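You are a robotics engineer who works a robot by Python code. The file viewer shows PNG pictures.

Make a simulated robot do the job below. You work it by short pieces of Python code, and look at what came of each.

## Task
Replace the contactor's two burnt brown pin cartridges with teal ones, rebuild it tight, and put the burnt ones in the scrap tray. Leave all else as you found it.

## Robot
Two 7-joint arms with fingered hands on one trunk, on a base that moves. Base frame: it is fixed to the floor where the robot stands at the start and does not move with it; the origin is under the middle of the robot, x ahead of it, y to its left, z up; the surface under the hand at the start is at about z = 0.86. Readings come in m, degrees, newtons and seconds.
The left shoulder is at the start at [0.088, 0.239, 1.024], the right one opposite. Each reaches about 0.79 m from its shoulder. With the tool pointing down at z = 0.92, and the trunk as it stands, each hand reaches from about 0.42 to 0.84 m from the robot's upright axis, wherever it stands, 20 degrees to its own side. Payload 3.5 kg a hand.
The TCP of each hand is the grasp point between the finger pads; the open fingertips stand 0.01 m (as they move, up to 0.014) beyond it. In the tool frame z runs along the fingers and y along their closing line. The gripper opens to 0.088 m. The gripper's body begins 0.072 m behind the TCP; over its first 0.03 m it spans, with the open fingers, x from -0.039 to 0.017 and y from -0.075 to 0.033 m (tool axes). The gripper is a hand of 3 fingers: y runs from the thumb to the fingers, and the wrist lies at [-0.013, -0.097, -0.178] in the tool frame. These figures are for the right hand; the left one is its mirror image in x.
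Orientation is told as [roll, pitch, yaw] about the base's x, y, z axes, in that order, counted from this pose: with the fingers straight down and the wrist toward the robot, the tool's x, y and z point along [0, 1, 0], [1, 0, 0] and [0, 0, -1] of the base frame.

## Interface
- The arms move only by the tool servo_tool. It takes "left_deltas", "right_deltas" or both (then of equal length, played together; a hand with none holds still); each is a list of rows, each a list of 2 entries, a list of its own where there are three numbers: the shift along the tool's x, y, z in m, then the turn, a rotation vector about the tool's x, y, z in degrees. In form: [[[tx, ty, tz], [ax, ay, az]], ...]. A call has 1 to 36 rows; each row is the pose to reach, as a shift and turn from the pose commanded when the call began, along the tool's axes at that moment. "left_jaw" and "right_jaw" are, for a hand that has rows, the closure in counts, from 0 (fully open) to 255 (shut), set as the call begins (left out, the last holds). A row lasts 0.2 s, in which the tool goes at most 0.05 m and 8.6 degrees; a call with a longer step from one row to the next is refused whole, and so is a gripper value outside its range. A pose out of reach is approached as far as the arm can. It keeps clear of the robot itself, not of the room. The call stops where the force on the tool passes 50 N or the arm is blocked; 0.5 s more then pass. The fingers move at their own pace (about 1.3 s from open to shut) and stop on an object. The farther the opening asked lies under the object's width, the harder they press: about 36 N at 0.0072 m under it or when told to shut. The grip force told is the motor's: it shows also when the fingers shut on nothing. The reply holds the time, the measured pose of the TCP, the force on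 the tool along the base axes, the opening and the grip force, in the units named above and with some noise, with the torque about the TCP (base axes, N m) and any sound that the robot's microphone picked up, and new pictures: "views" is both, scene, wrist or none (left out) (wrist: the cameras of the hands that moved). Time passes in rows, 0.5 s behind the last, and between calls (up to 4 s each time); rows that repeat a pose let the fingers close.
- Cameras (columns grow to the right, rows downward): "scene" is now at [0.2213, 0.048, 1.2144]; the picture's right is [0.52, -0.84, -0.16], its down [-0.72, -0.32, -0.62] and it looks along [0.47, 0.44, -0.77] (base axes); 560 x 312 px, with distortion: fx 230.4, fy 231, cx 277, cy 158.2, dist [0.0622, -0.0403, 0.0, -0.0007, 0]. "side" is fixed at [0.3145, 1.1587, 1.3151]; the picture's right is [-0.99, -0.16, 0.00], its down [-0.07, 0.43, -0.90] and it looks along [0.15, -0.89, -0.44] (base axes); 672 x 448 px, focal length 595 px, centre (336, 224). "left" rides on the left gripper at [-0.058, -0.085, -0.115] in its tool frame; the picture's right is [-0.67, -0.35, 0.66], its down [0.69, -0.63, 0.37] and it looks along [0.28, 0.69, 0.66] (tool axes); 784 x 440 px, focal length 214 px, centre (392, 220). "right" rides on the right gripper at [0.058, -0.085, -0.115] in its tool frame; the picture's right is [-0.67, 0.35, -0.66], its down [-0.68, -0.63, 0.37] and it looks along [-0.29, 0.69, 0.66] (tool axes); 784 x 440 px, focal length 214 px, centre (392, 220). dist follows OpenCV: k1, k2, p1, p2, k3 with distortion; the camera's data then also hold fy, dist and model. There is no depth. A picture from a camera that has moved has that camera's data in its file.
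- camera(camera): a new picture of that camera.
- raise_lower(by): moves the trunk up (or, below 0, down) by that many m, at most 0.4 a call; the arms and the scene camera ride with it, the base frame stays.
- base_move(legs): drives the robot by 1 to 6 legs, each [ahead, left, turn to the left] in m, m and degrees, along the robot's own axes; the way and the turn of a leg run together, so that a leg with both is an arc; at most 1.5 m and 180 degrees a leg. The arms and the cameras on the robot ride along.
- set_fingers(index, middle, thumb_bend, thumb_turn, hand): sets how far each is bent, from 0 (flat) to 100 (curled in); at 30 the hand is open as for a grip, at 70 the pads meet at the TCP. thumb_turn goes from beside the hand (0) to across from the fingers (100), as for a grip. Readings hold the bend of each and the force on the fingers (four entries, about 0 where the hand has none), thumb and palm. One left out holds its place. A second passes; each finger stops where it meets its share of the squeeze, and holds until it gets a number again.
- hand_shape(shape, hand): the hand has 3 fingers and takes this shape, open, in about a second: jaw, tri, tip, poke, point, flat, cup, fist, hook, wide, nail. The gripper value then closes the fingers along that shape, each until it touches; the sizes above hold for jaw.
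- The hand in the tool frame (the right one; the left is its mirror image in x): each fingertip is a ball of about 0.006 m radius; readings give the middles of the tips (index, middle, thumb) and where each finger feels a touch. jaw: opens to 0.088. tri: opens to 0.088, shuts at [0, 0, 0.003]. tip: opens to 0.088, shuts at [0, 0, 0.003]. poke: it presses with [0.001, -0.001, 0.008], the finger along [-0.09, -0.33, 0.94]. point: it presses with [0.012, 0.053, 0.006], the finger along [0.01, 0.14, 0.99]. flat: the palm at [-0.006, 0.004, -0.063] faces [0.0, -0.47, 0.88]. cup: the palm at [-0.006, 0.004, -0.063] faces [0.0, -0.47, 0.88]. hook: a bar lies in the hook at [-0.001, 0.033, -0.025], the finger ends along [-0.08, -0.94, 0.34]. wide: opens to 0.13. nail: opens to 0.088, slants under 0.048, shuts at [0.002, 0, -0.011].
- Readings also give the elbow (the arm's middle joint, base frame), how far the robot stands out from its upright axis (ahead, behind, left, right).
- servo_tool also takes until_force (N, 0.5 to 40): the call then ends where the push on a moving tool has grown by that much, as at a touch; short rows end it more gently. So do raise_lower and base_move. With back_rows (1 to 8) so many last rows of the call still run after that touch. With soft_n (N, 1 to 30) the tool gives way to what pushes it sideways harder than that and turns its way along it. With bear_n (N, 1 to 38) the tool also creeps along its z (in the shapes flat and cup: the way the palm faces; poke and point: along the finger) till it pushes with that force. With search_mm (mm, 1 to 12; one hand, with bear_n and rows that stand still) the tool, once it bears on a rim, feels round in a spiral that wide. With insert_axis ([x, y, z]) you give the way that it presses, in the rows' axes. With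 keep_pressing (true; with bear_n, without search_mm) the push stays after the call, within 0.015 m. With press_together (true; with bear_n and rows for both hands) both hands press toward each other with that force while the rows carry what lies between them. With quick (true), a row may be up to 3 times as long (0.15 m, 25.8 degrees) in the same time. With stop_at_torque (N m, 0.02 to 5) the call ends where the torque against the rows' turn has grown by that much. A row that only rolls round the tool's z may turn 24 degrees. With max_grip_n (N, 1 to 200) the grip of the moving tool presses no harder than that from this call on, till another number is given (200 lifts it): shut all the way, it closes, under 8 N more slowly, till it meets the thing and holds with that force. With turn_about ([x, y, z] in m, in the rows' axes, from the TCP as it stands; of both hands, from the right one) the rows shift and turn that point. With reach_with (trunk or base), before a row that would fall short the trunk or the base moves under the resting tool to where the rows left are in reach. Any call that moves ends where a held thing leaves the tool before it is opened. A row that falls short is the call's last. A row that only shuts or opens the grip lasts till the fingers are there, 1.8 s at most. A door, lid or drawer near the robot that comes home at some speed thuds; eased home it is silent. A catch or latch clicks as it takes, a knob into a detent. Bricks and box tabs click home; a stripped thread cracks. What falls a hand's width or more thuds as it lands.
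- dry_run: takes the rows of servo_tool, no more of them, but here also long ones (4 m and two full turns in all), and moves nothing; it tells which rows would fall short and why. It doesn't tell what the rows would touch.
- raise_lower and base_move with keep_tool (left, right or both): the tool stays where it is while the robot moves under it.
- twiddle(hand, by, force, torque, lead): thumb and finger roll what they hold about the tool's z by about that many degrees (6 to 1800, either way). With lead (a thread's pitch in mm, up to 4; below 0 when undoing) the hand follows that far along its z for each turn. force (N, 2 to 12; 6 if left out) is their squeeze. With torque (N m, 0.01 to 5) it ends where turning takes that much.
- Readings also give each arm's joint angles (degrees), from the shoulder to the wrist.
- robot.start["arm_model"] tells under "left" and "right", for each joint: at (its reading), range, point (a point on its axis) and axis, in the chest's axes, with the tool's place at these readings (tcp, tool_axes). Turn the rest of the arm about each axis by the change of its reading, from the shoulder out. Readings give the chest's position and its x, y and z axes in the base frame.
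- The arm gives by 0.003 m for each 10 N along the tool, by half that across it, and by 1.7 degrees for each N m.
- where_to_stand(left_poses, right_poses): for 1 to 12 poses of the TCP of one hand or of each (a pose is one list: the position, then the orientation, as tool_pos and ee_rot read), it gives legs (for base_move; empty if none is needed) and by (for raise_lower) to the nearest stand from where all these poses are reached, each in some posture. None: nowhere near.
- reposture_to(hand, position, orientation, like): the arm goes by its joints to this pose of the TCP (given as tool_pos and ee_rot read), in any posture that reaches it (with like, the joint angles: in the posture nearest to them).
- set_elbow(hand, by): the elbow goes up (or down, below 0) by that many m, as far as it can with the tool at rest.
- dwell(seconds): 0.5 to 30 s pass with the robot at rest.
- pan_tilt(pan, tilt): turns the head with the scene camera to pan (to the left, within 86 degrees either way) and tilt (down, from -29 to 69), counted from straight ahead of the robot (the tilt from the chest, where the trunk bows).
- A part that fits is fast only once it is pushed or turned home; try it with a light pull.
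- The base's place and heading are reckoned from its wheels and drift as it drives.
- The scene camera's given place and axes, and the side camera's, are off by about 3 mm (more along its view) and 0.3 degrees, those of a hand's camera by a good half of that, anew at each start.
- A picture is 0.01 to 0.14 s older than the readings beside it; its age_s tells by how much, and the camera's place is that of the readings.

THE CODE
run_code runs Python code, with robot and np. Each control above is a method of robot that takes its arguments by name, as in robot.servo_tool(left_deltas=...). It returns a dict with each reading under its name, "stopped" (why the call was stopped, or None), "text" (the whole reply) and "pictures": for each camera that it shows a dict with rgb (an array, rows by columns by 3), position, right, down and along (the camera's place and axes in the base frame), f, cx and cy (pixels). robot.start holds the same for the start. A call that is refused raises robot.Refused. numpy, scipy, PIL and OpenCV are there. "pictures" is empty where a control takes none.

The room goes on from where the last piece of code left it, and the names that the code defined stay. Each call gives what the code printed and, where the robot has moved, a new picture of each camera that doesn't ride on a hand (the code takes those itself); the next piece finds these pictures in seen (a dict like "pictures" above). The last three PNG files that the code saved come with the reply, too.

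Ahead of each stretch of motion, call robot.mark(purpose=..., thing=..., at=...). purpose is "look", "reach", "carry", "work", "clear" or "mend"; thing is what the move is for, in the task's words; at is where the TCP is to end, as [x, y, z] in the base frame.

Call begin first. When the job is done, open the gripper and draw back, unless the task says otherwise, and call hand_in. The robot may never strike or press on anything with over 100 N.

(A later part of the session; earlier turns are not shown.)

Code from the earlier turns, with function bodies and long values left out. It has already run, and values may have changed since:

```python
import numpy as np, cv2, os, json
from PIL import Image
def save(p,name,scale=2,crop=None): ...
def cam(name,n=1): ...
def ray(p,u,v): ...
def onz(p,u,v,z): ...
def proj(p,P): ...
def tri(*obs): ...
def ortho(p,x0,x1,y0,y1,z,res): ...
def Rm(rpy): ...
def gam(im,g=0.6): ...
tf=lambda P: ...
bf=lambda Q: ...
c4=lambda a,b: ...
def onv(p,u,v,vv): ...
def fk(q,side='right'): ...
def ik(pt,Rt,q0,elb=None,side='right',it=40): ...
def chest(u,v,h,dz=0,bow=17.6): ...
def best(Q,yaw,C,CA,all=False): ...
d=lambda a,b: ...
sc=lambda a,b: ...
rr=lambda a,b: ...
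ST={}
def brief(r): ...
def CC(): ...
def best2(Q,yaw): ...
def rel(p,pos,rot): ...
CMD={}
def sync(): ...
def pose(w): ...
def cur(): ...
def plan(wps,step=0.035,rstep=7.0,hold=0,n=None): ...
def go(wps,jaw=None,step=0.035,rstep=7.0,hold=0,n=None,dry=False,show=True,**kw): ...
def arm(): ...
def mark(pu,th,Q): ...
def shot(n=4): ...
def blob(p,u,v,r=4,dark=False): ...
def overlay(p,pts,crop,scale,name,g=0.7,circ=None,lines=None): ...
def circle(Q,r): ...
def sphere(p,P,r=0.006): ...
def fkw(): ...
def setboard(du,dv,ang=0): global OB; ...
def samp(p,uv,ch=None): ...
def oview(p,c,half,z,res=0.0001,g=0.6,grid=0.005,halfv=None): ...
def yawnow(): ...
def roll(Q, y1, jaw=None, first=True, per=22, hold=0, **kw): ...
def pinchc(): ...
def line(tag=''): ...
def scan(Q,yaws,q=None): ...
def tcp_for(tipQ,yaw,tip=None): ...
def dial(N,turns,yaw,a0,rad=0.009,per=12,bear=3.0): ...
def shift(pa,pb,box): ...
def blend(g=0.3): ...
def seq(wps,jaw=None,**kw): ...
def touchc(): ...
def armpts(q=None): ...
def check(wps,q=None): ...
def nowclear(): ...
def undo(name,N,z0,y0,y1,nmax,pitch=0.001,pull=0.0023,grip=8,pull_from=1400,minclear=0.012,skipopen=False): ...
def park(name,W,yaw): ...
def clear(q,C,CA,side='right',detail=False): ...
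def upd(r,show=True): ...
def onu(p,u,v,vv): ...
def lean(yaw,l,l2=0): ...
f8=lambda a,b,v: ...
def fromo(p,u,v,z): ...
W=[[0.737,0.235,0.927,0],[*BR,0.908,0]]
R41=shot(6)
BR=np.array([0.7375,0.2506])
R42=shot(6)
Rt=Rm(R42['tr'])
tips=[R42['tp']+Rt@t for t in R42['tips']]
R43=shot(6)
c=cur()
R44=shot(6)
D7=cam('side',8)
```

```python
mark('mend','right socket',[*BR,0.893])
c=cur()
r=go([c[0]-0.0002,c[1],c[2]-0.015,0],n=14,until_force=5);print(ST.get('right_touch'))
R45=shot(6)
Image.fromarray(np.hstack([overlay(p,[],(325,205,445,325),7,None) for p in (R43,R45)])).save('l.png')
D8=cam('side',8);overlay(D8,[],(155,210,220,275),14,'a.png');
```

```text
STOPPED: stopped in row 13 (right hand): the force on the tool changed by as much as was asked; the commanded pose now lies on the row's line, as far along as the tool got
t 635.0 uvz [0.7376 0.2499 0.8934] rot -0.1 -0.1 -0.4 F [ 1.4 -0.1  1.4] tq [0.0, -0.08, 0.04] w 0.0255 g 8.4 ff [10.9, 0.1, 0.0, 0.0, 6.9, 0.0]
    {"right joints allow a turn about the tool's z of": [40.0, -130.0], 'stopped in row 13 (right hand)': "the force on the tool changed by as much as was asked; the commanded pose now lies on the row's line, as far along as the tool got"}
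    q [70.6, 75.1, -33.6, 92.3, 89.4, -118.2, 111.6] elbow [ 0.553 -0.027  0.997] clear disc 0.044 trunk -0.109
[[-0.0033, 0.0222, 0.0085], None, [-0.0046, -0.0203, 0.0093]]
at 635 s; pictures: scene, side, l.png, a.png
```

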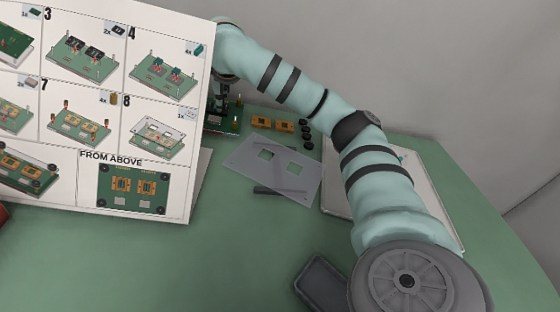

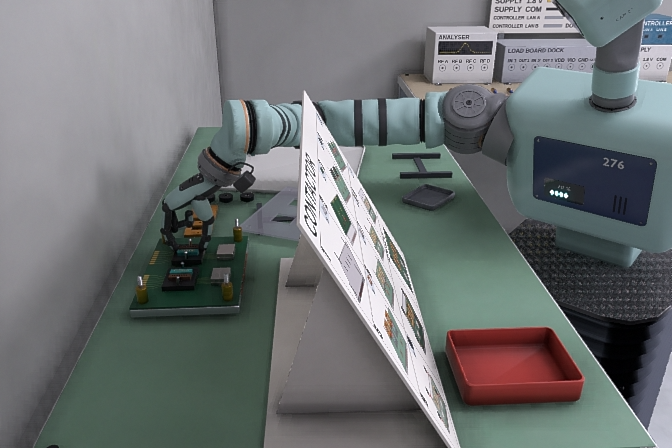

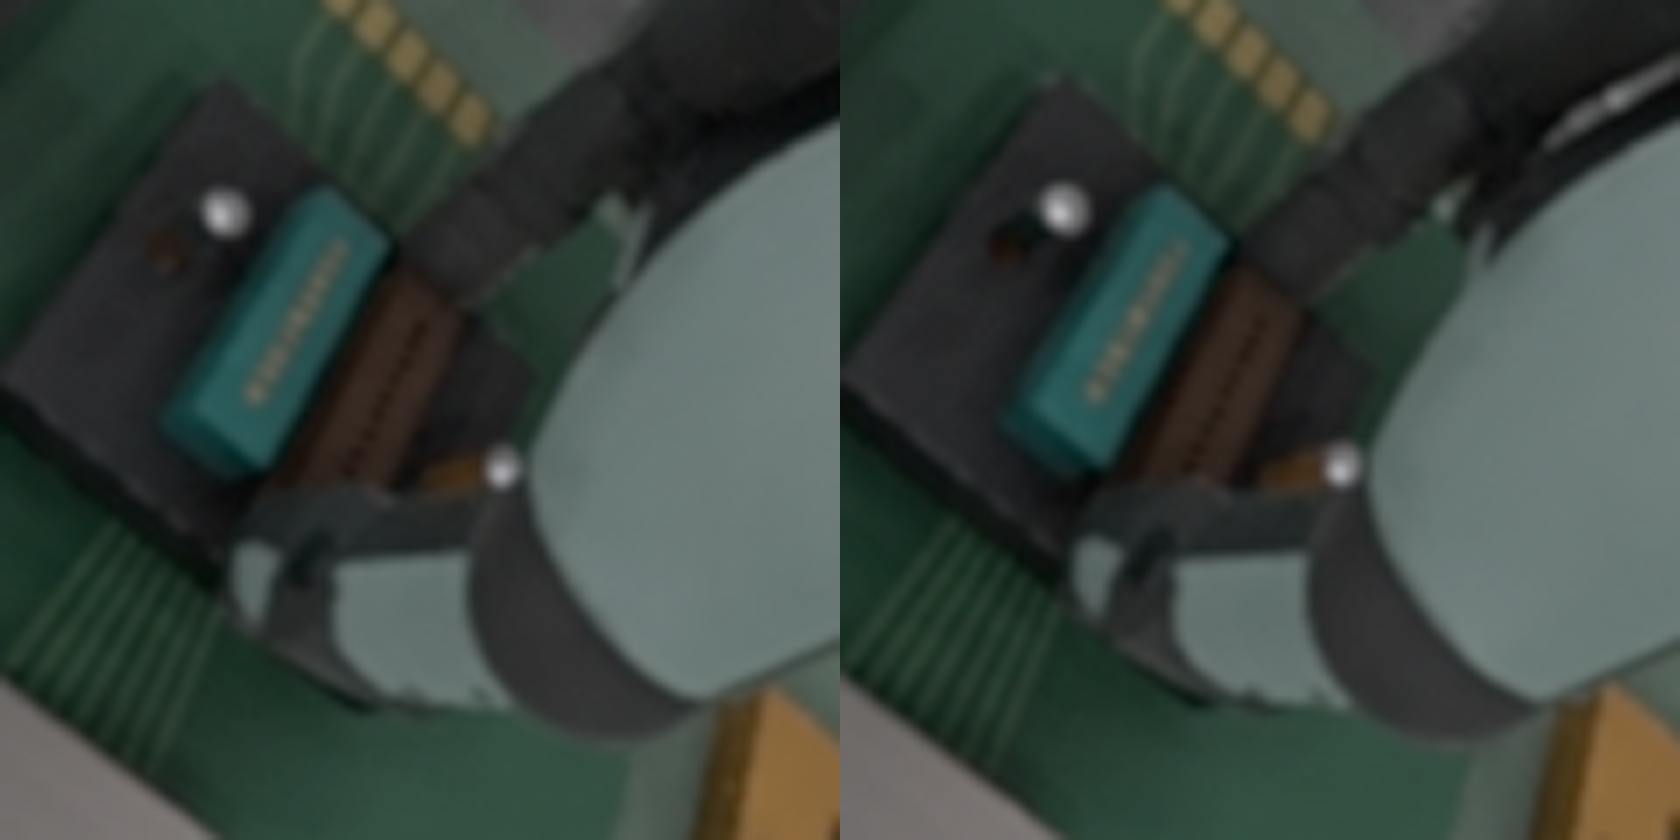

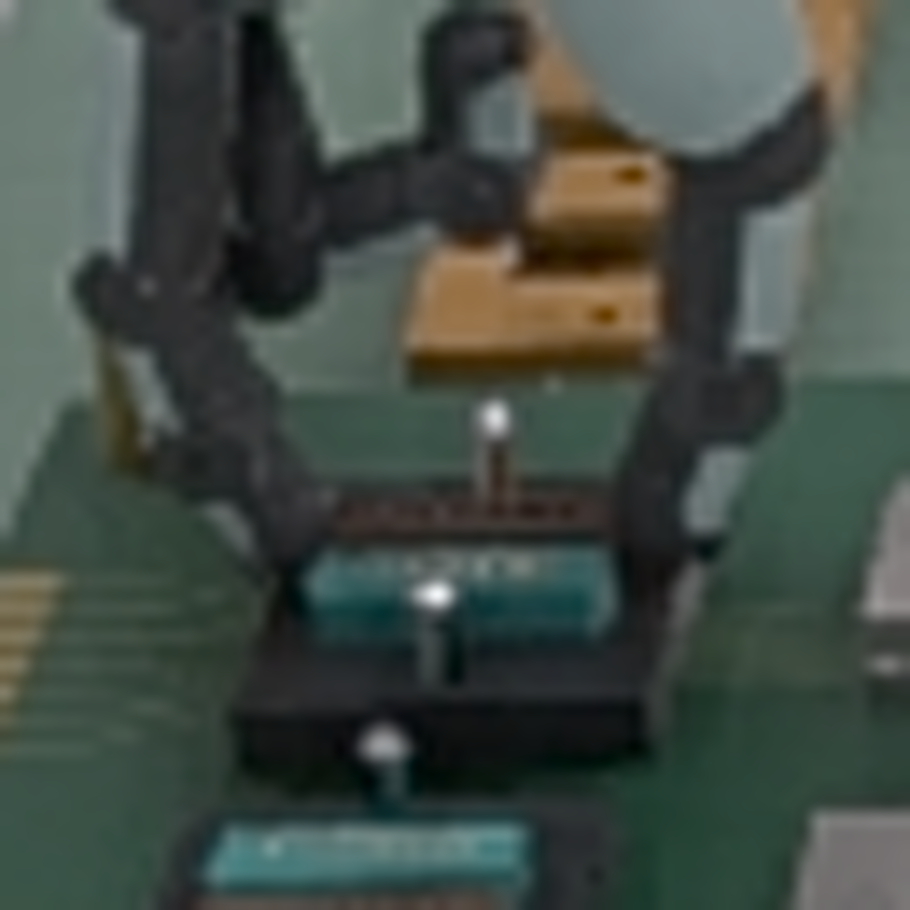

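```python
mark('reach','right burnt cartridge',[*BR,0.8955])
seq([None],jaw=152);line()
zz=(ST['right_tool_pos'][2]+CMD['p'][2])/2;CMD['p'][2]=zz-0.0002
BR=np.array([0.7378,0.2504])
seq([[*BR,0.8954,0]]);line();print(ST.get('right_touch'))
seq([None]*4,jaw=255,max_grip_n=6);line();print(ST.get('right_touch'),ST['right_fingertips'],ST['right_finger forces'])
R46=shot(6);overlay(R46,[],(325,205,445,325),7,'l.png')
D8=cam('side',8);overlay(D8,[],(155,210,220,275),14,'a.png');
```

```text
t 636.1 [0.7363 0.2494 0.8937] [-0.2, 0.1] -0.2 F [0.6 0.2 0.7] tz 0.04 w 0.0365 g 0.0 pc [0.7362 0.2494 0.8912]
 t 636.7 [0.7358 0.2495 0.8965] [0.3, 0.0] 0.2 F [-0.1  0.7  0. ] tz -0.01 w 0.0375 g 0.1 pc [0.7355 0.2504 0.894 ]
None
 t 638.5 [0.7372 0.2516 0.8964] [0.3, 0.0] 0.2 F [ 2.1 -0.3  2.5] tz 0.0 w 0.0241 g 5.1 pc [0.7382 0.2519 0.8937]
[[0.0004, 0.0162, 0.006], None, [-0.0006, -0.0142, 0.0064]] [[-0.0001, 0.0189, 0.0036], [-0.007, -0.0027, -0.0454], [0.0006, -0.0169, 0.0019]] [3.8, 0.0, 0.1, 0.0, 2.4, 0.1]
at 639 s; pictures: scene, side, l.png, a.png
```

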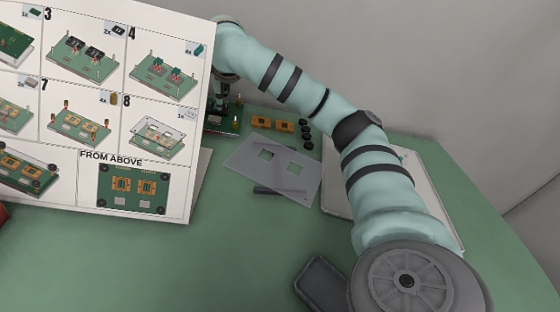

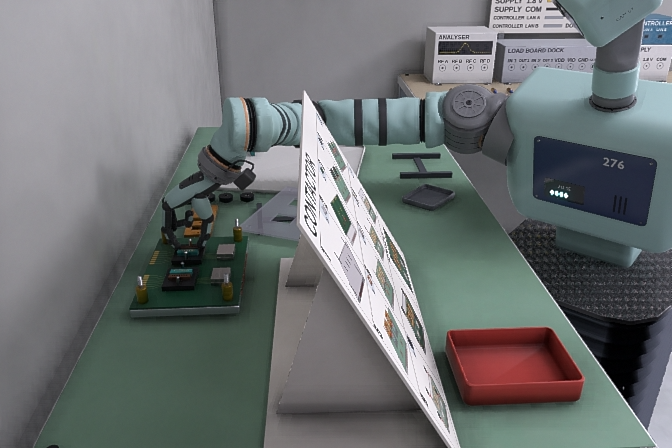

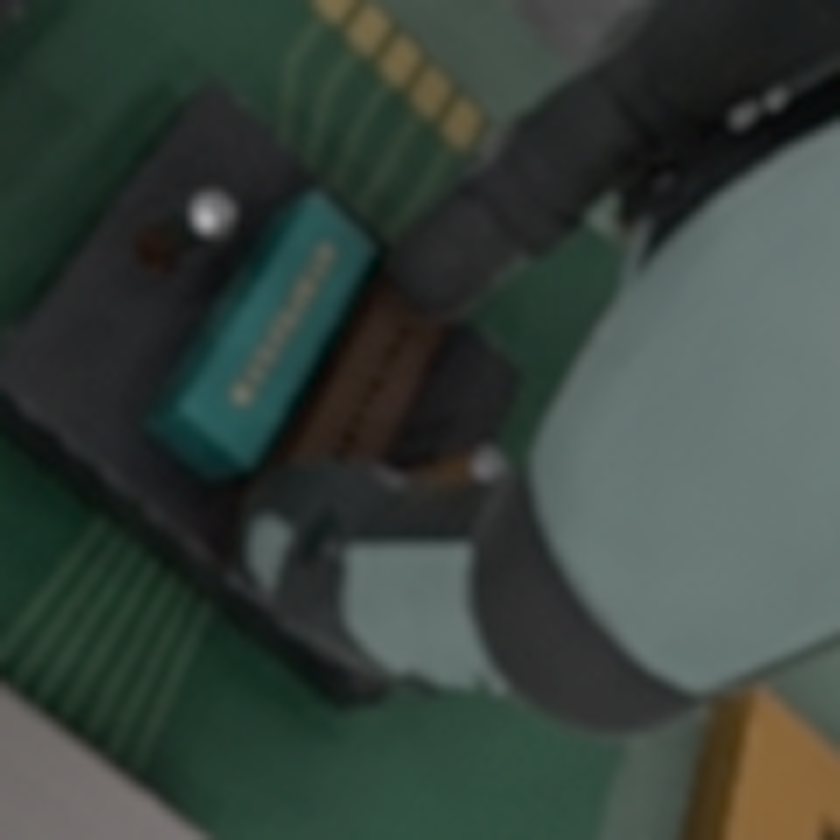

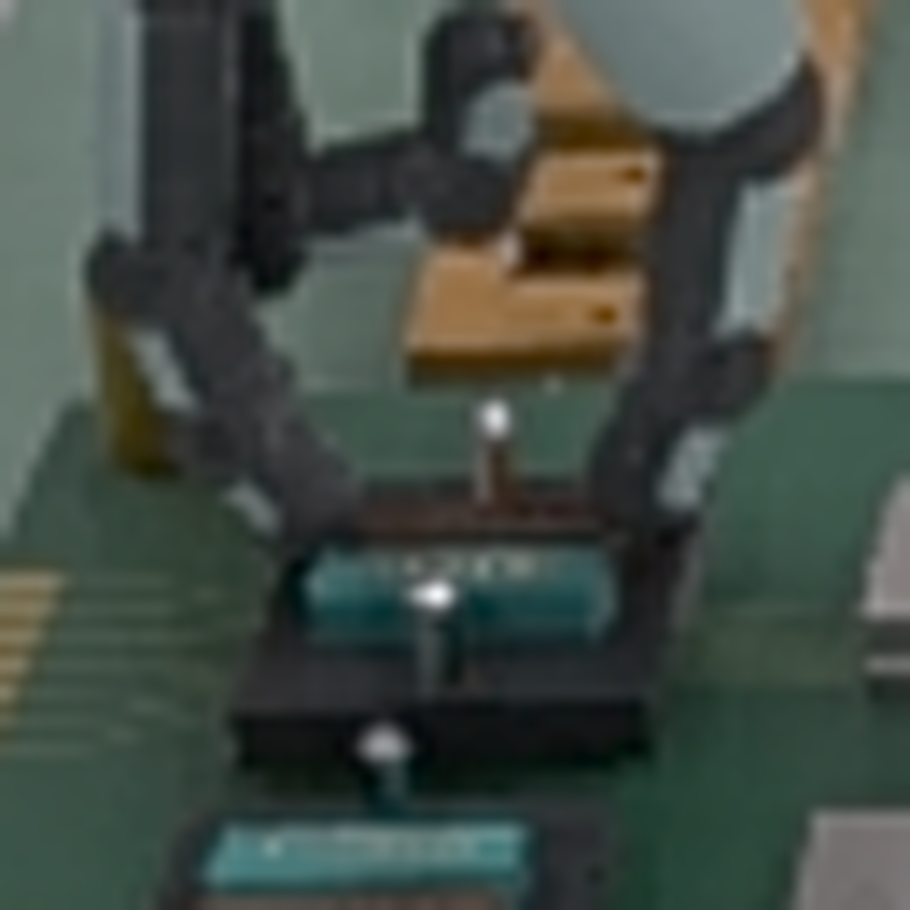

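```python
PALM=(183,190,212,216)
c=cur()
seq([None,[c[0],c[1]-0.0004,c[2]-0.0008,0]],jaw=156);line();print(ST.get('right_touch'),ST['right_fingertips'])
D9=cam('side',6);print('palm shift px',shift(D8,D9,(196,160,240,195)))
R47=shot(4);print('scene shift',shift(R46,R47,(335,225,375,275)),shift(R46,R45,(335,225,375,275)))
```

```text
t 640.2 [0.7355 0.2511 0.8968] [0.3, 0.1] 0.2 F [0.7 0.9 0.1] tz 0.0 w 0.0326 g 0.0 pc [0.7352 0.2509 0.8935]
None [[-0.0002, 0.0233, 0.0043], [-0.0066, -0.003, -0.04], [-0.0001, -0.0239, 0.0022]]
palm shift px [0.14 0.45]
scene shift [ 1.11 -0.57] [ 1.83 -0.68]
at 640 s; pictures: scene, side
```

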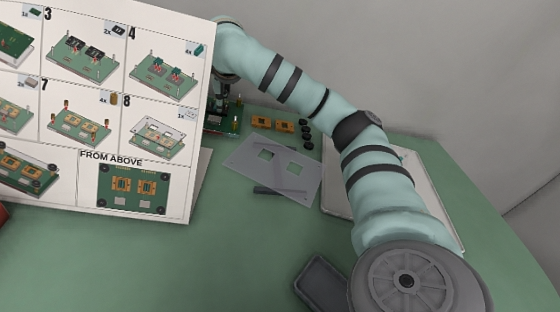

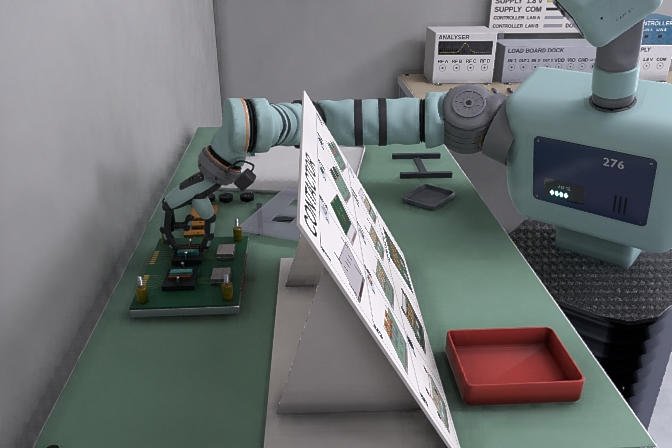

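```python
c=cur()
seq([[c[0]+0.0003,c[1],c[2]-0.0004,0]]*4,jaw=255,max_grip_n=6);line();print(ST.get('right_touch'),ST['right_fingertips'],ST['right_finger forces'])
D9=cam('side',6);print('palm shift px',shift(D8,D9,(196,160,240,195)))
R48=shot(4);print('scene shift',shift(R46,R48,(335,225,375,275)))
```

```text
t 641.8 [0.736  0.2508 0.8972] [0.3, 0.0] 0.2 F [3.  1.2 3.4] tz 0.03 w 0.0225 g 4.8 pc [0.7361 0.2504 0.8946]
[[-0.0016, 0.0162, 0.0059], None, [-0.0004, -0.0139, 0.0056]] [[-0.0011, 0.0182, 0.0028], [-0.007, -0.0038, -0.046], [0.0001, -0.0181, 0.0023]] [6.2, 0.0, 0.1, 0.0, 4.1, 0.0]
palm shift px [0.02 0.27]
scene shift [ 0.24 -0.24]
at 642 s; pictures: scene, side
```

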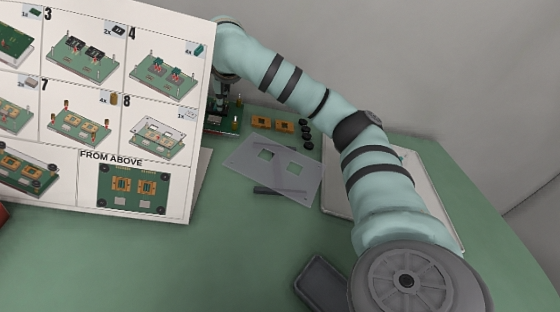

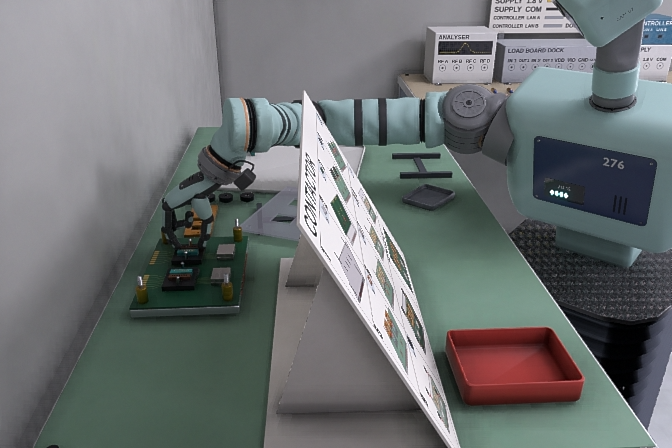

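```python
c=cur()
seq([None,[c[0]+0.0007,c[1],c[2]-0.0003,0]],jaw=158);line();print(ST.get('right_touch'),ST['right_fingertips'])
R49=shot(4);print('scene shift',shift(R46,R49,(335,225,375,275)))
seq([None]*6,jaw=255,max_grip_n=2.5);line();print(ST.get('right_mean force'),ST.get('right_touch'),ST['right_fingertips'],ST['right_finger forces'])
R50=shot(4);print('scene shift',shift(R46,R50,(335,225,375,275)))
D9=cam('side',6);print('palm shift px',shift(D8,D9,(196,160,240,195)))
overlay(D9,[],(155,210,220,275),14,'a.png');
```

```text
t 644.0 [0.7379 0.2507 0.8957] [0.3, 0.1] 0.2 F [-0.2  0.3  0.1] tz 0.02 w 0.0341 g 0.1 pc [0.7379 0.2508 0.8928]
None [[0.0001, 0.023, 0.003], [-0.0068, -0.0026, -0.0396], [0.0, -0.023, 0.0029]]
scene shift [1.52 0.89]
 t 645.8 [0.7373 0.2516 0.8955] [0.3, 0.0] 0.2 F [1.8 1.1 1.6] tz -0.03 w 0.0267 g 2.7 pc [0.7373 0.2515 0.8928]
[1.04, 0.69, 1.01] [[0.0032, 0.0212, 0.0095], None, [0.0005, -0.0152, 0.0047]] [[-0.0001, 0.0201, 0.0025], [-0.0075, -0.0034, -0.0431], [-0.0001, -0.0202, 0.0029]] [3.3, 0.1, 0.0, 0.0, 1.2, 0.0]
scene shift [0.94 1.77]
palm shift px [-1.09  0.98]
at 646 s; pictures: scene, side, a.png
```

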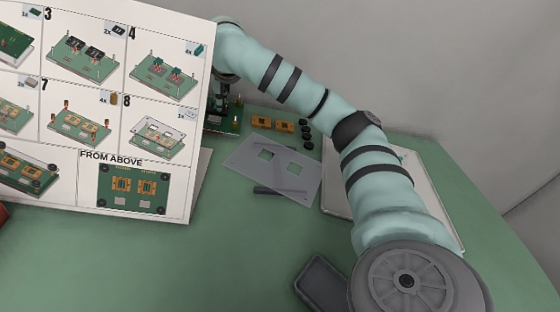

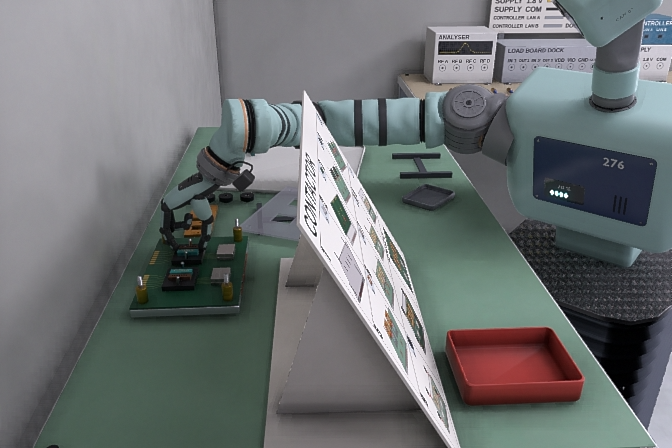

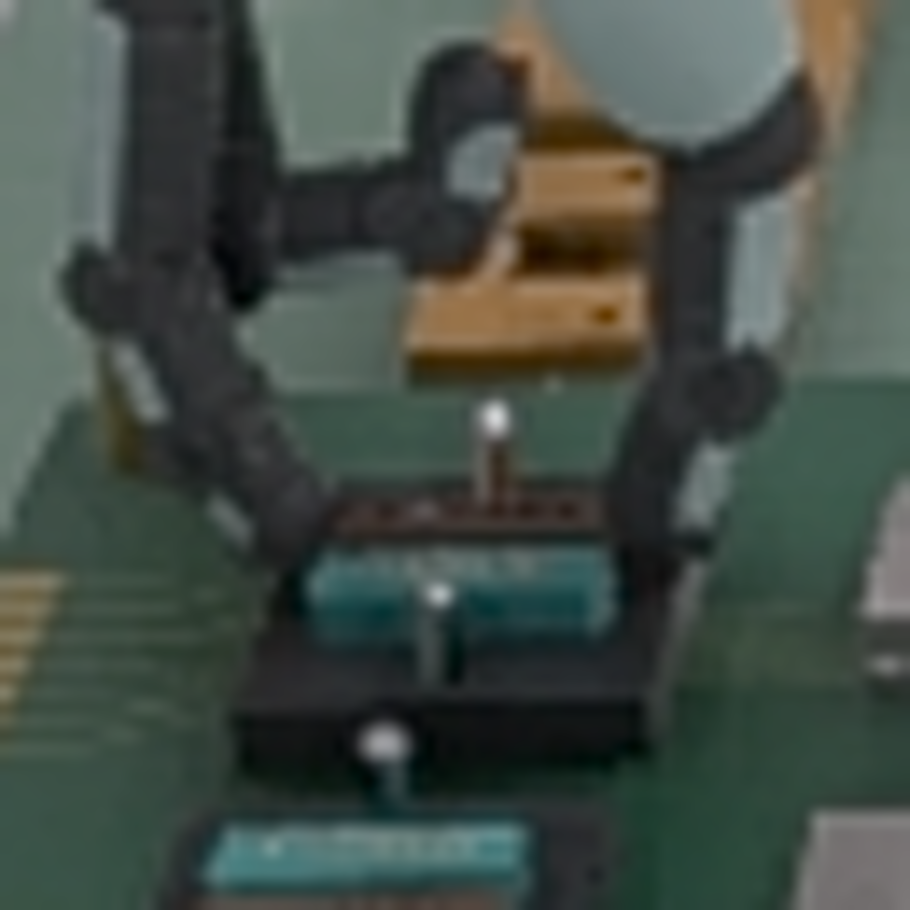

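```python
mark('work','right burnt cartridge',[*BR,0.91])
c=cur()
r=go([c[0]+0.0002,c[1],c[2]+0.003,0],n=6,hold=1);print(ST.get('right_touch'),ST['right_fingertips'])
R51=shot(6);overlay(R51,[],(325,205,445,325),7,'l.png')
D9=cam('side',8);overlay(D9,[],(155,210,220,275),14,'a.png');
```

```text
t 647.2 uvz [0.7385 0.2512 0.8978] rot 0.3 0.1 0.2 F [1.4 0.2 1.9] tq [0.01, 0.0, 0.04] w 0.026 g 2.2 ff [1.9, 0.0, 0.0, 0.0, 1.0, 0.1]
    {"right joints allow a turn about the tool's z of": [50.0, -130.0]}
    q [70.6, 75.3, -33.1, 92.1, 89.6, -117.6, 110.5] elbow [ 0.554 -0.029  1.001] clear disc 0.044 trunk -0.109
[[0.0, 0.0136, 0.004], None, [-0.0001, -0.0152, 0.0082]] [[0.0004, 0.0182, 0.0031], [-0.0075, -0.0034, -0.0431], [0.0008, -0.017, 0.002]]
at 647 s; pictures: scene, side, l.png, a.png
```

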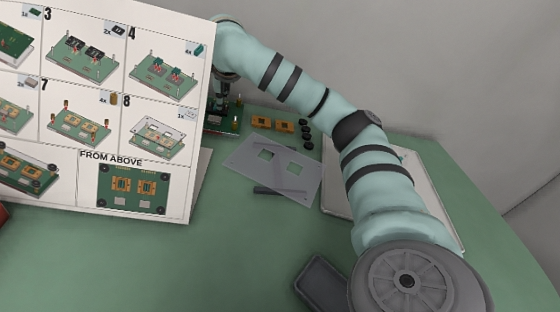

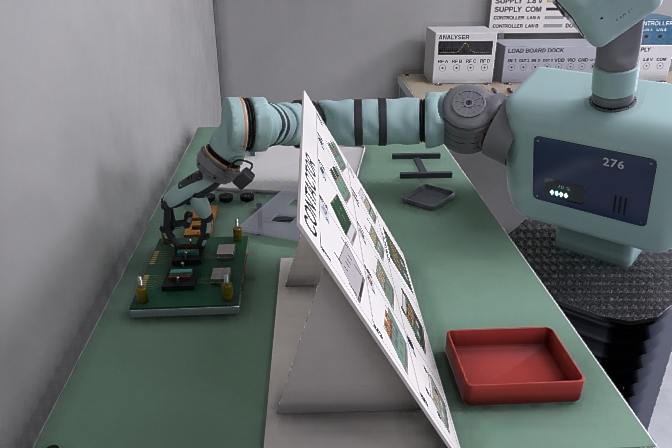

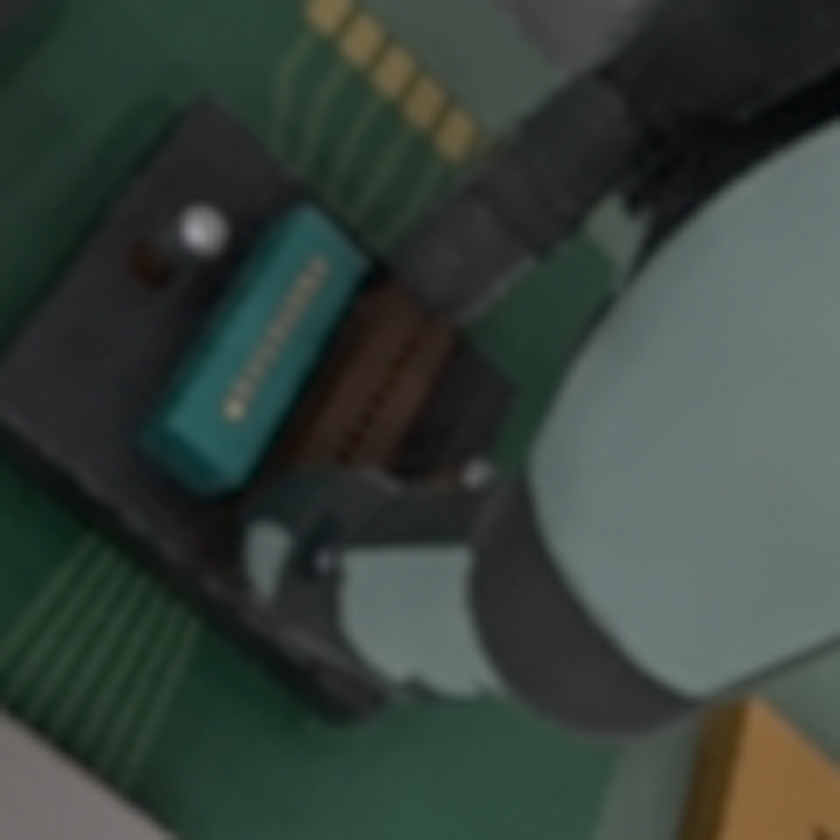

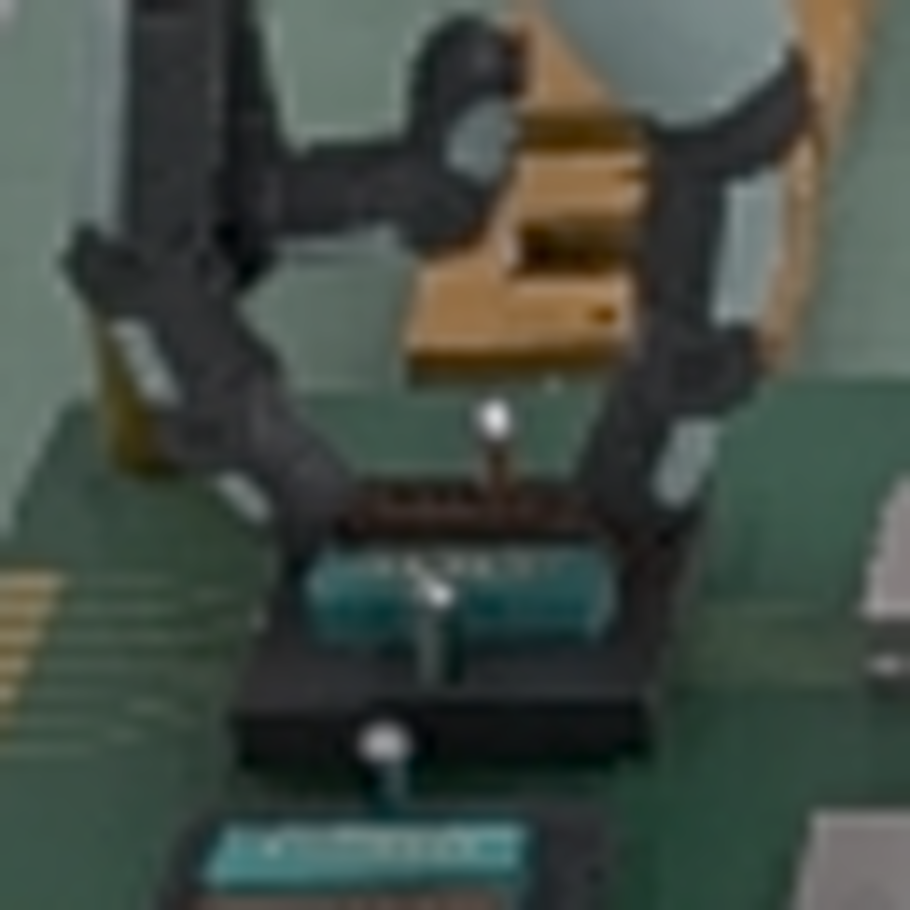

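```python
mark('mend','right burnt cartridge',[*BR,0.882])
c=cur()
seq([None,[c[0],c[1],c[2]+0.006,0]],jaw=140)
upd(robot.hand_shape(shape='nail',hand='right'),False)
BR=np.array([0.7372,0.2504])
seq([None,[*BR,0.897,0],[*BR,0.892,0],[*BR,0.892,0]],jaw=152);line();print(ST['right_fingertips'])
R52=shot(6);overlay(R52,[],(325,205,445,325),7,'l.png')
D9=cam('side',8);overlay(D9,[],(155,210,220,275),14,'a.png');
Image.fromarray(oview(R52,[0.737,0.258],0.035,0.890,res=0.0001,g=0.5)).save('r.png')
```

```text
t 652.1 [0.7361 0.251  0.893 ] [0.3, 0.1] 0.2 F [ 0.5  0.1 -0.2] tz 0.0 w 0.0351 g 0.0 pc [0.7361 0.2513 0.9038]
[[0.0009, 0.0241, -0.0098], [-0.0075, -0.0029, -0.0388], [-0.0002, -0.024, -0.0117]]
at 652 s; pictures: scene, side, l.png, a.png, r.png
```

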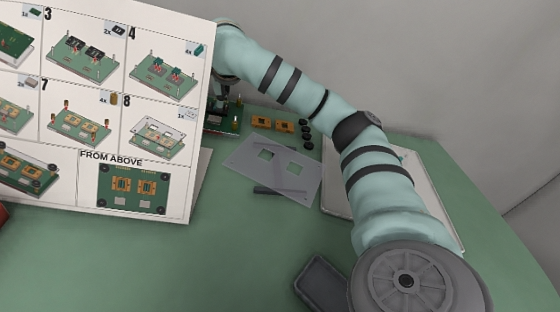

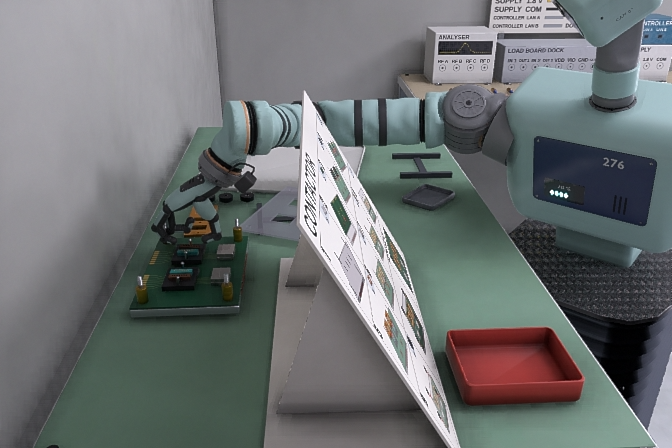

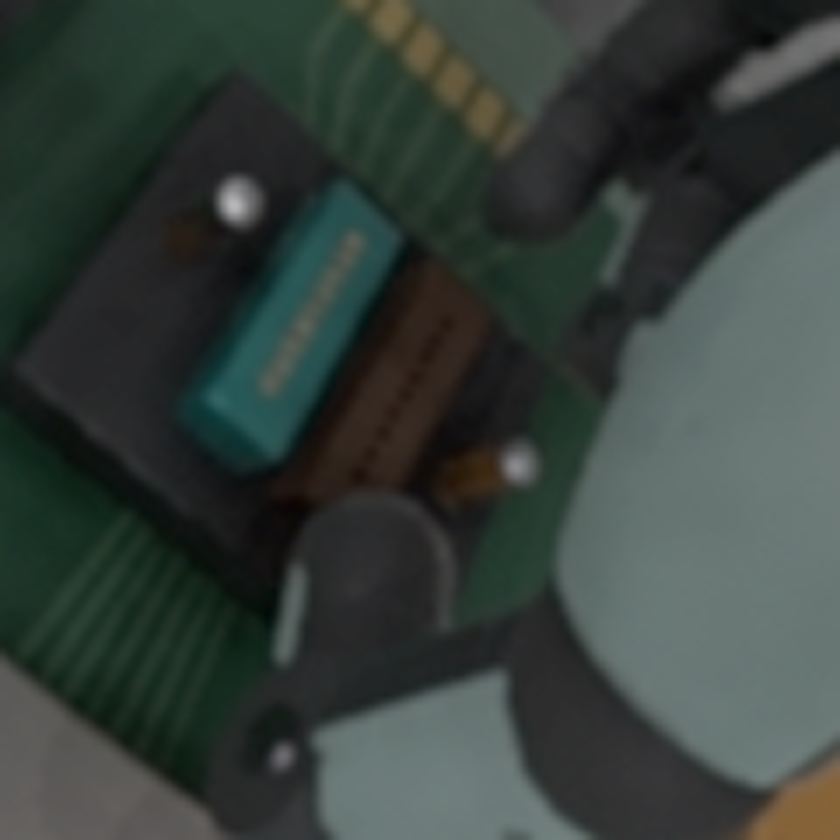

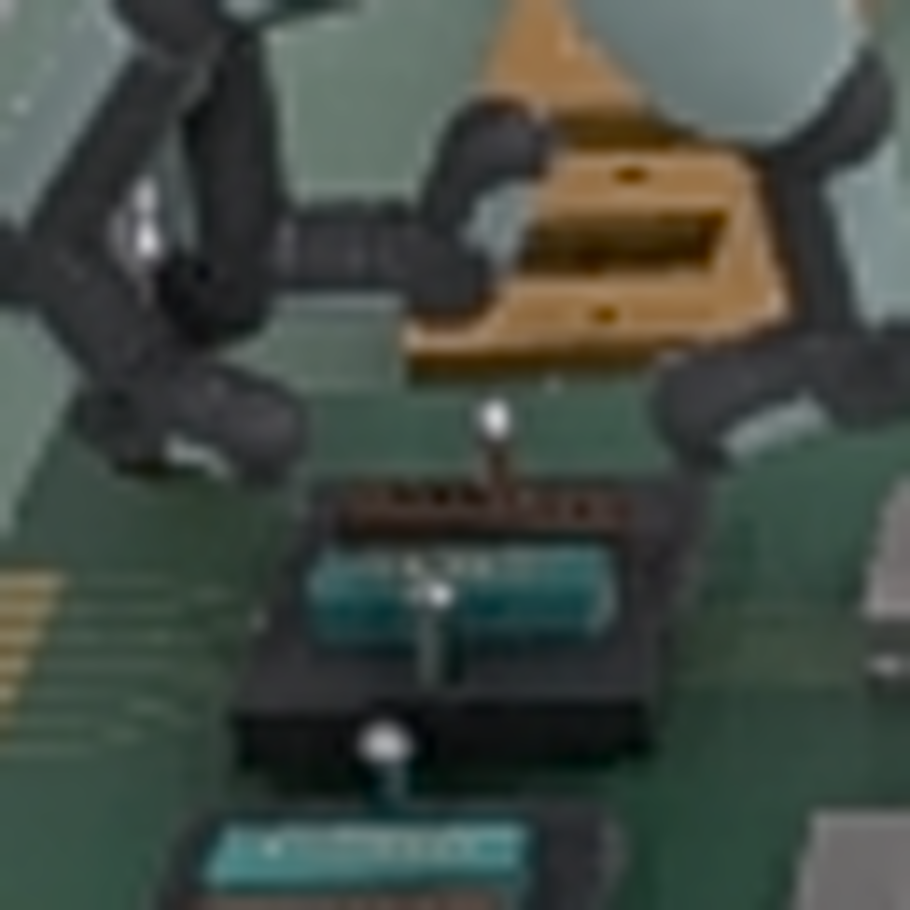

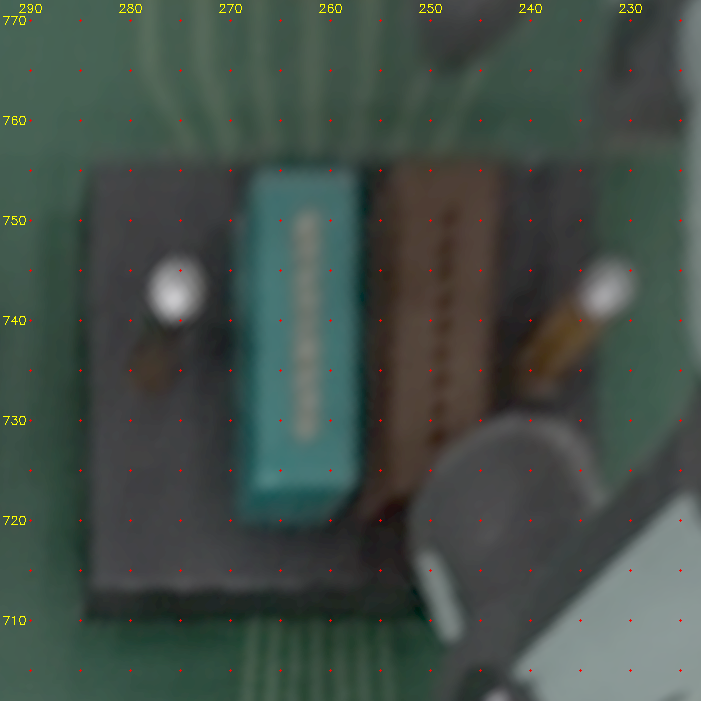

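```python
r=go([*BR,0.8765,0],n=12,until_force=2.5);print(ST.get('right_touch'),ST['right_fingertips'])
R53=shot(6);overlay(R53,[],(335,195,455,315),7,'l.png')
D9=cam('side',8);overlay(D9,[],(150,210,230,275),12,'a.png');
```

```text
STOPPED: stopped in row 12 (right hand): the force on the tool changed by as much as was asked; the commanded pose now lies on the row's line, as far along as the tool got
t 655.0 uvz [0.7356 0.2524 0.8806] rot 0.3 0.0 0.2 F [ 0.1 -0.4  2.7] tq [-0.01, -0.05, -0.02] w 0.0351 g 0.2 ff [2.0, 0.1, 0.0, 0.0, 0.0, 0.1]
    {"right joints allow a turn about the tool's z of": [40.0, -130.0], 'stopped in row 12 (right hand)': "the force on the tool changed by as much as was asked; the commanded pose now lies on the row's line, as far along as the tool got"}
    q [68.6, 74.9, -33.4, 92.9, 87.4, -115.3, 110.7] elbow [ 0.555 -0.029  0.993] clear disc 0.051 trunk -0.109
[[0.0047, 0.0206, -0.0046], None, None] [[0.0009, 0.0226, -0.0116], [-0.0075, -0.0029, -0.0388], [0.0003, -0.0241, -0.0121]]
at 655 s; pictures: scene, side, l.png, a.png
```

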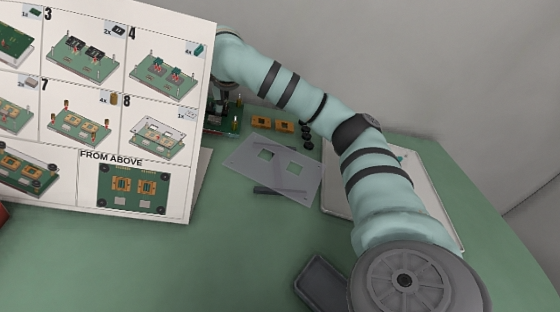

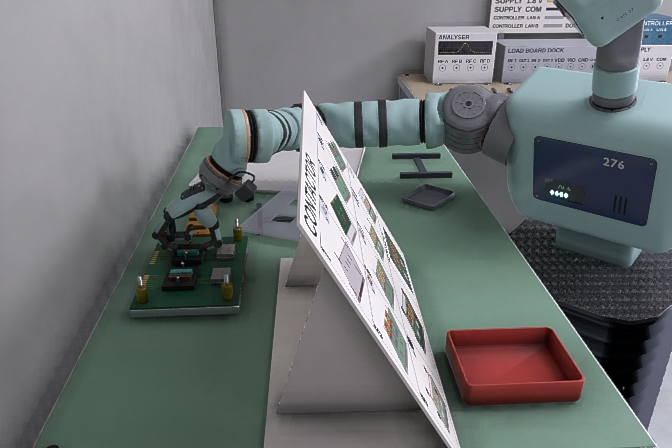

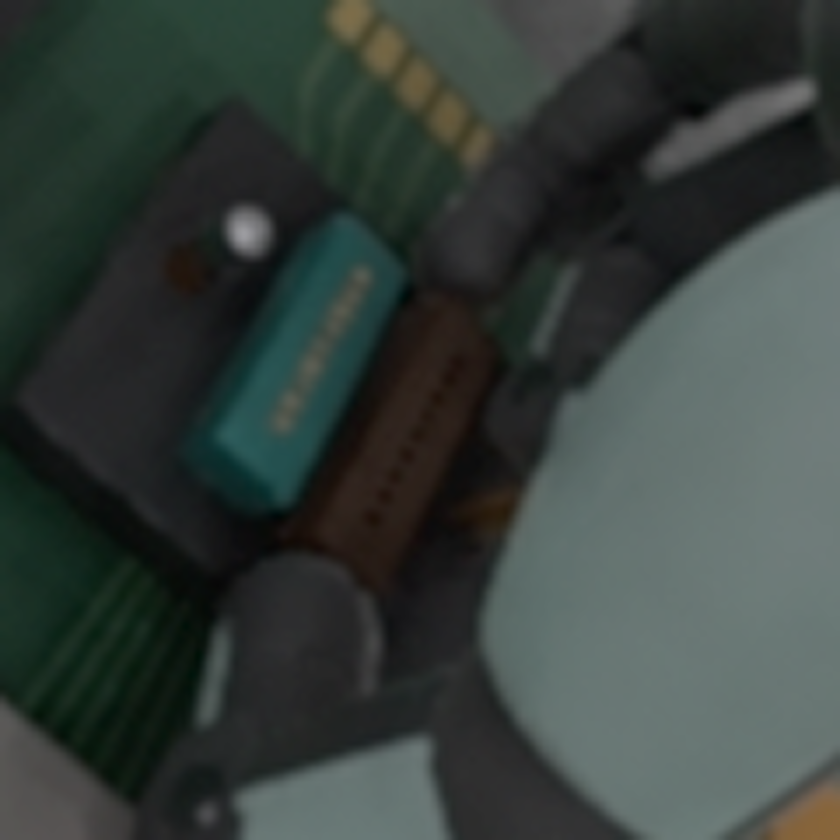

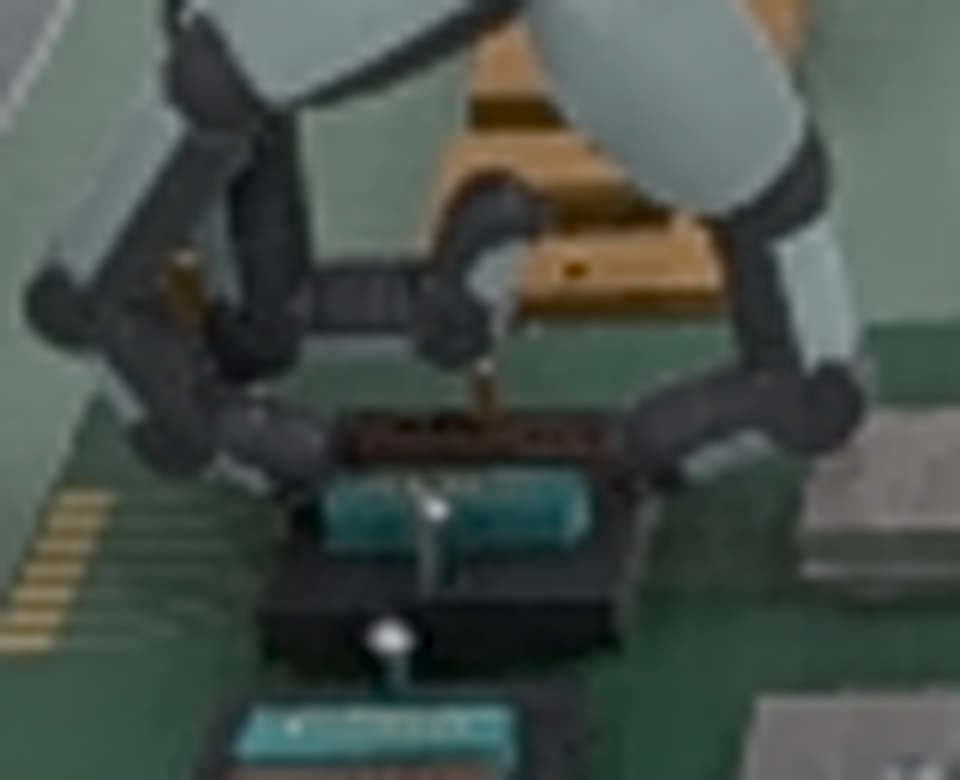

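```python
r=upd(robot.servo_tool(right_deltas=[[[0,0,0],[0,0,0]]]*6,right_jaw=255,max_grip_n=5,bear_n=3));sync();print(ST.get('right_mean force'),ST.get('right_touch'),ST['right_fingertips'])
R54=shot(6);overlay(R54,[],(335,195,455,315),7,'l.png')
D9=cam('side',8);overlay(D9,[],(150,210,230,275),12,'a.png');
```

```text
t 657.2 uvz [0.7365 0.2512 0.881 ] rot 0.3 0.0 0.2 F [ 3.2 -0.   3.1] tq [0.02, 0.01, -0.04] w 0.0268 g 4.5 ff [6.7, 0.0, 0.0, 0.0, 2.1, 0.0]
    {"right joints allow a turn about the tool's z of": [40.0, -130.0]}
[3.32, 1.06, 3.13] [[0.0011, 0.0154, -0.0077], None, [0.0014, -0.0156, -0.0091]] [[0.0016, 0.0198, -0.0113], [-0.008, -0.0017, -0.0474], [0.0008, -0.0201, -0.0116]]
at 657 s; pictures: scene, side, l.png, a.png
```

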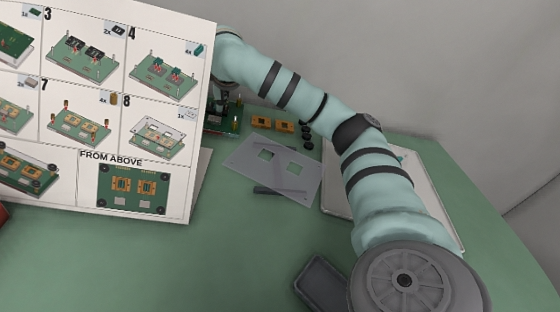

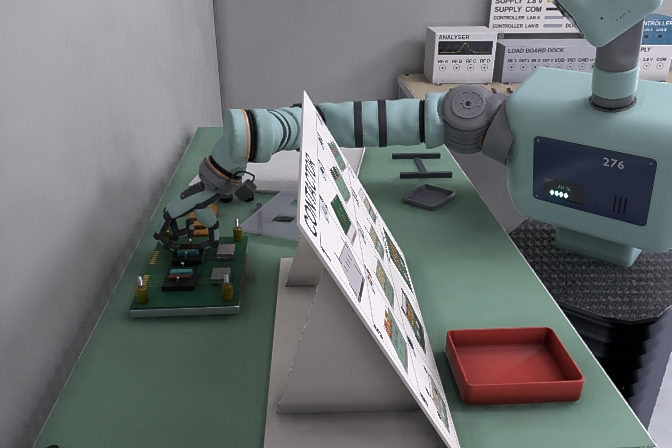

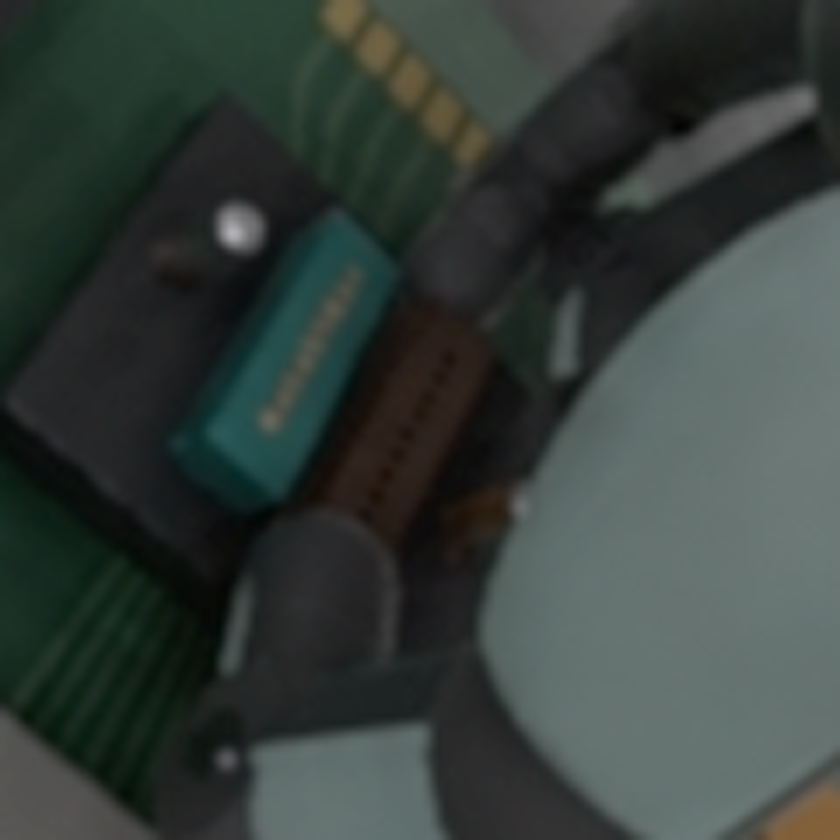

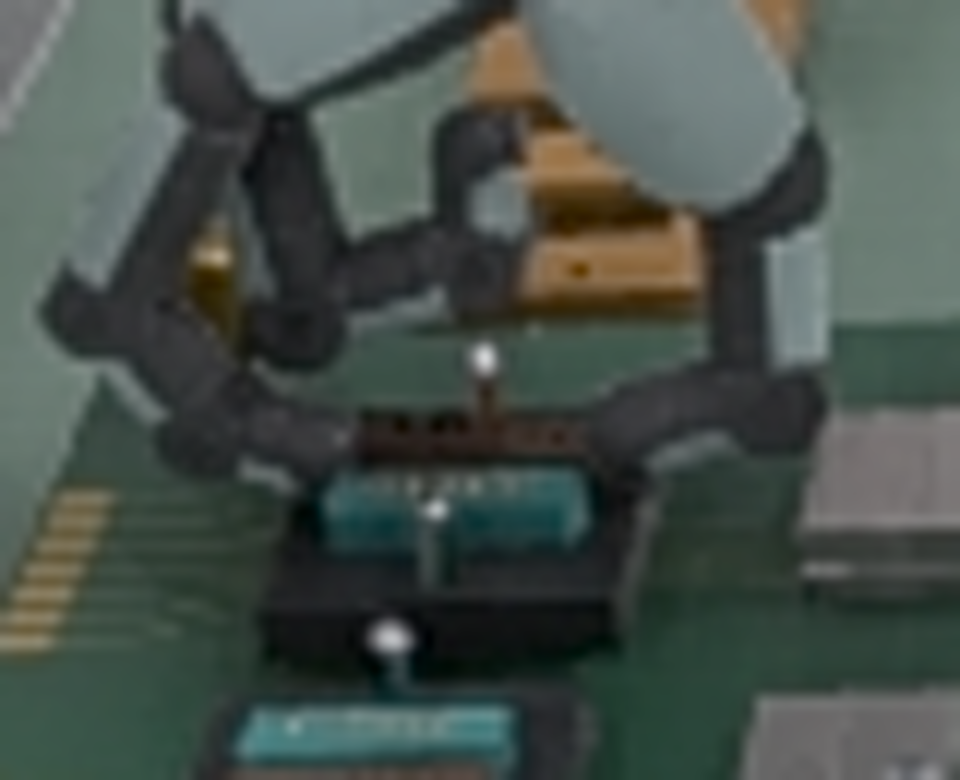

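```python
c=cur()
seq([[c[0]+0.0008,c[1]+0.0002,c[2]+0.0002,c[3]]]*3);line();print(tf(ST['right_mean force']),ST.get('right_touch'),ST['right_finger forces'])
f=tf(ST['right_mean force']);c=cur()
mark('work','right burnt cartridge',[*BR,0.90])
du=np.clip(f[0]*0.00025,-0.0008,0.0008)
seq([[c[0]+du,c[1],c[2]+0.0003,c[3]]]+[[c[0]+du,c[1],c[2]+k*0.001,c[3]] for k in (1,2,3,4,4,4)]);line();print(tf(ST['right_mean force']),ST.get('right_touch'),ST['right_fingertips'],ST['right_finger forces'])
R55=shot(6);overlay(R55,[],(335,195,455,315),7,'l.png')
D9=cam('side',8);overlay(D9,[],(150,210,230,275),12,'a.png');
```

```text
t 657.9 [0.7373 0.2514 0.8808] [0.0, 0.6] 0.2 F [ 1.5 -0.9  1.6] tz 0.02 w 0.0265 g 5.0 pc [0.7369 0.2525 0.8922]
[ 2.0269 -0.92    2.52  ] [[0.0008, 0.0149, -0.0076], None, [0.0006, -0.0151, -0.0086]] [5.2, 0.0, 0.0, 0.0, 2.5, 0.0]
 t 659.4 [0.7361 0.2498 0.8843] [0.0, 0.6] 0.2 F [ 1.6 -0.3 -0.3] tz 0.03 w 0.0253 g 4.7 pc [0.7355 0.2516 0.895 ]
[ 1.3901 -0.1095 -0.29  ] [[-0.0011, 0.015, -0.0071], None, [-0.0008, -0.0157, -0.0065]] [[0.0015, 0.0187, -0.0105], [-0.008, -0.0017, -0.0474], [0.002, -0.02, -0.0109]] [5.4, 0.0, 0.0, 0.0, 4.4, 0.1]
at 660 s; pictures: scene, side, l.png, a.png
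```

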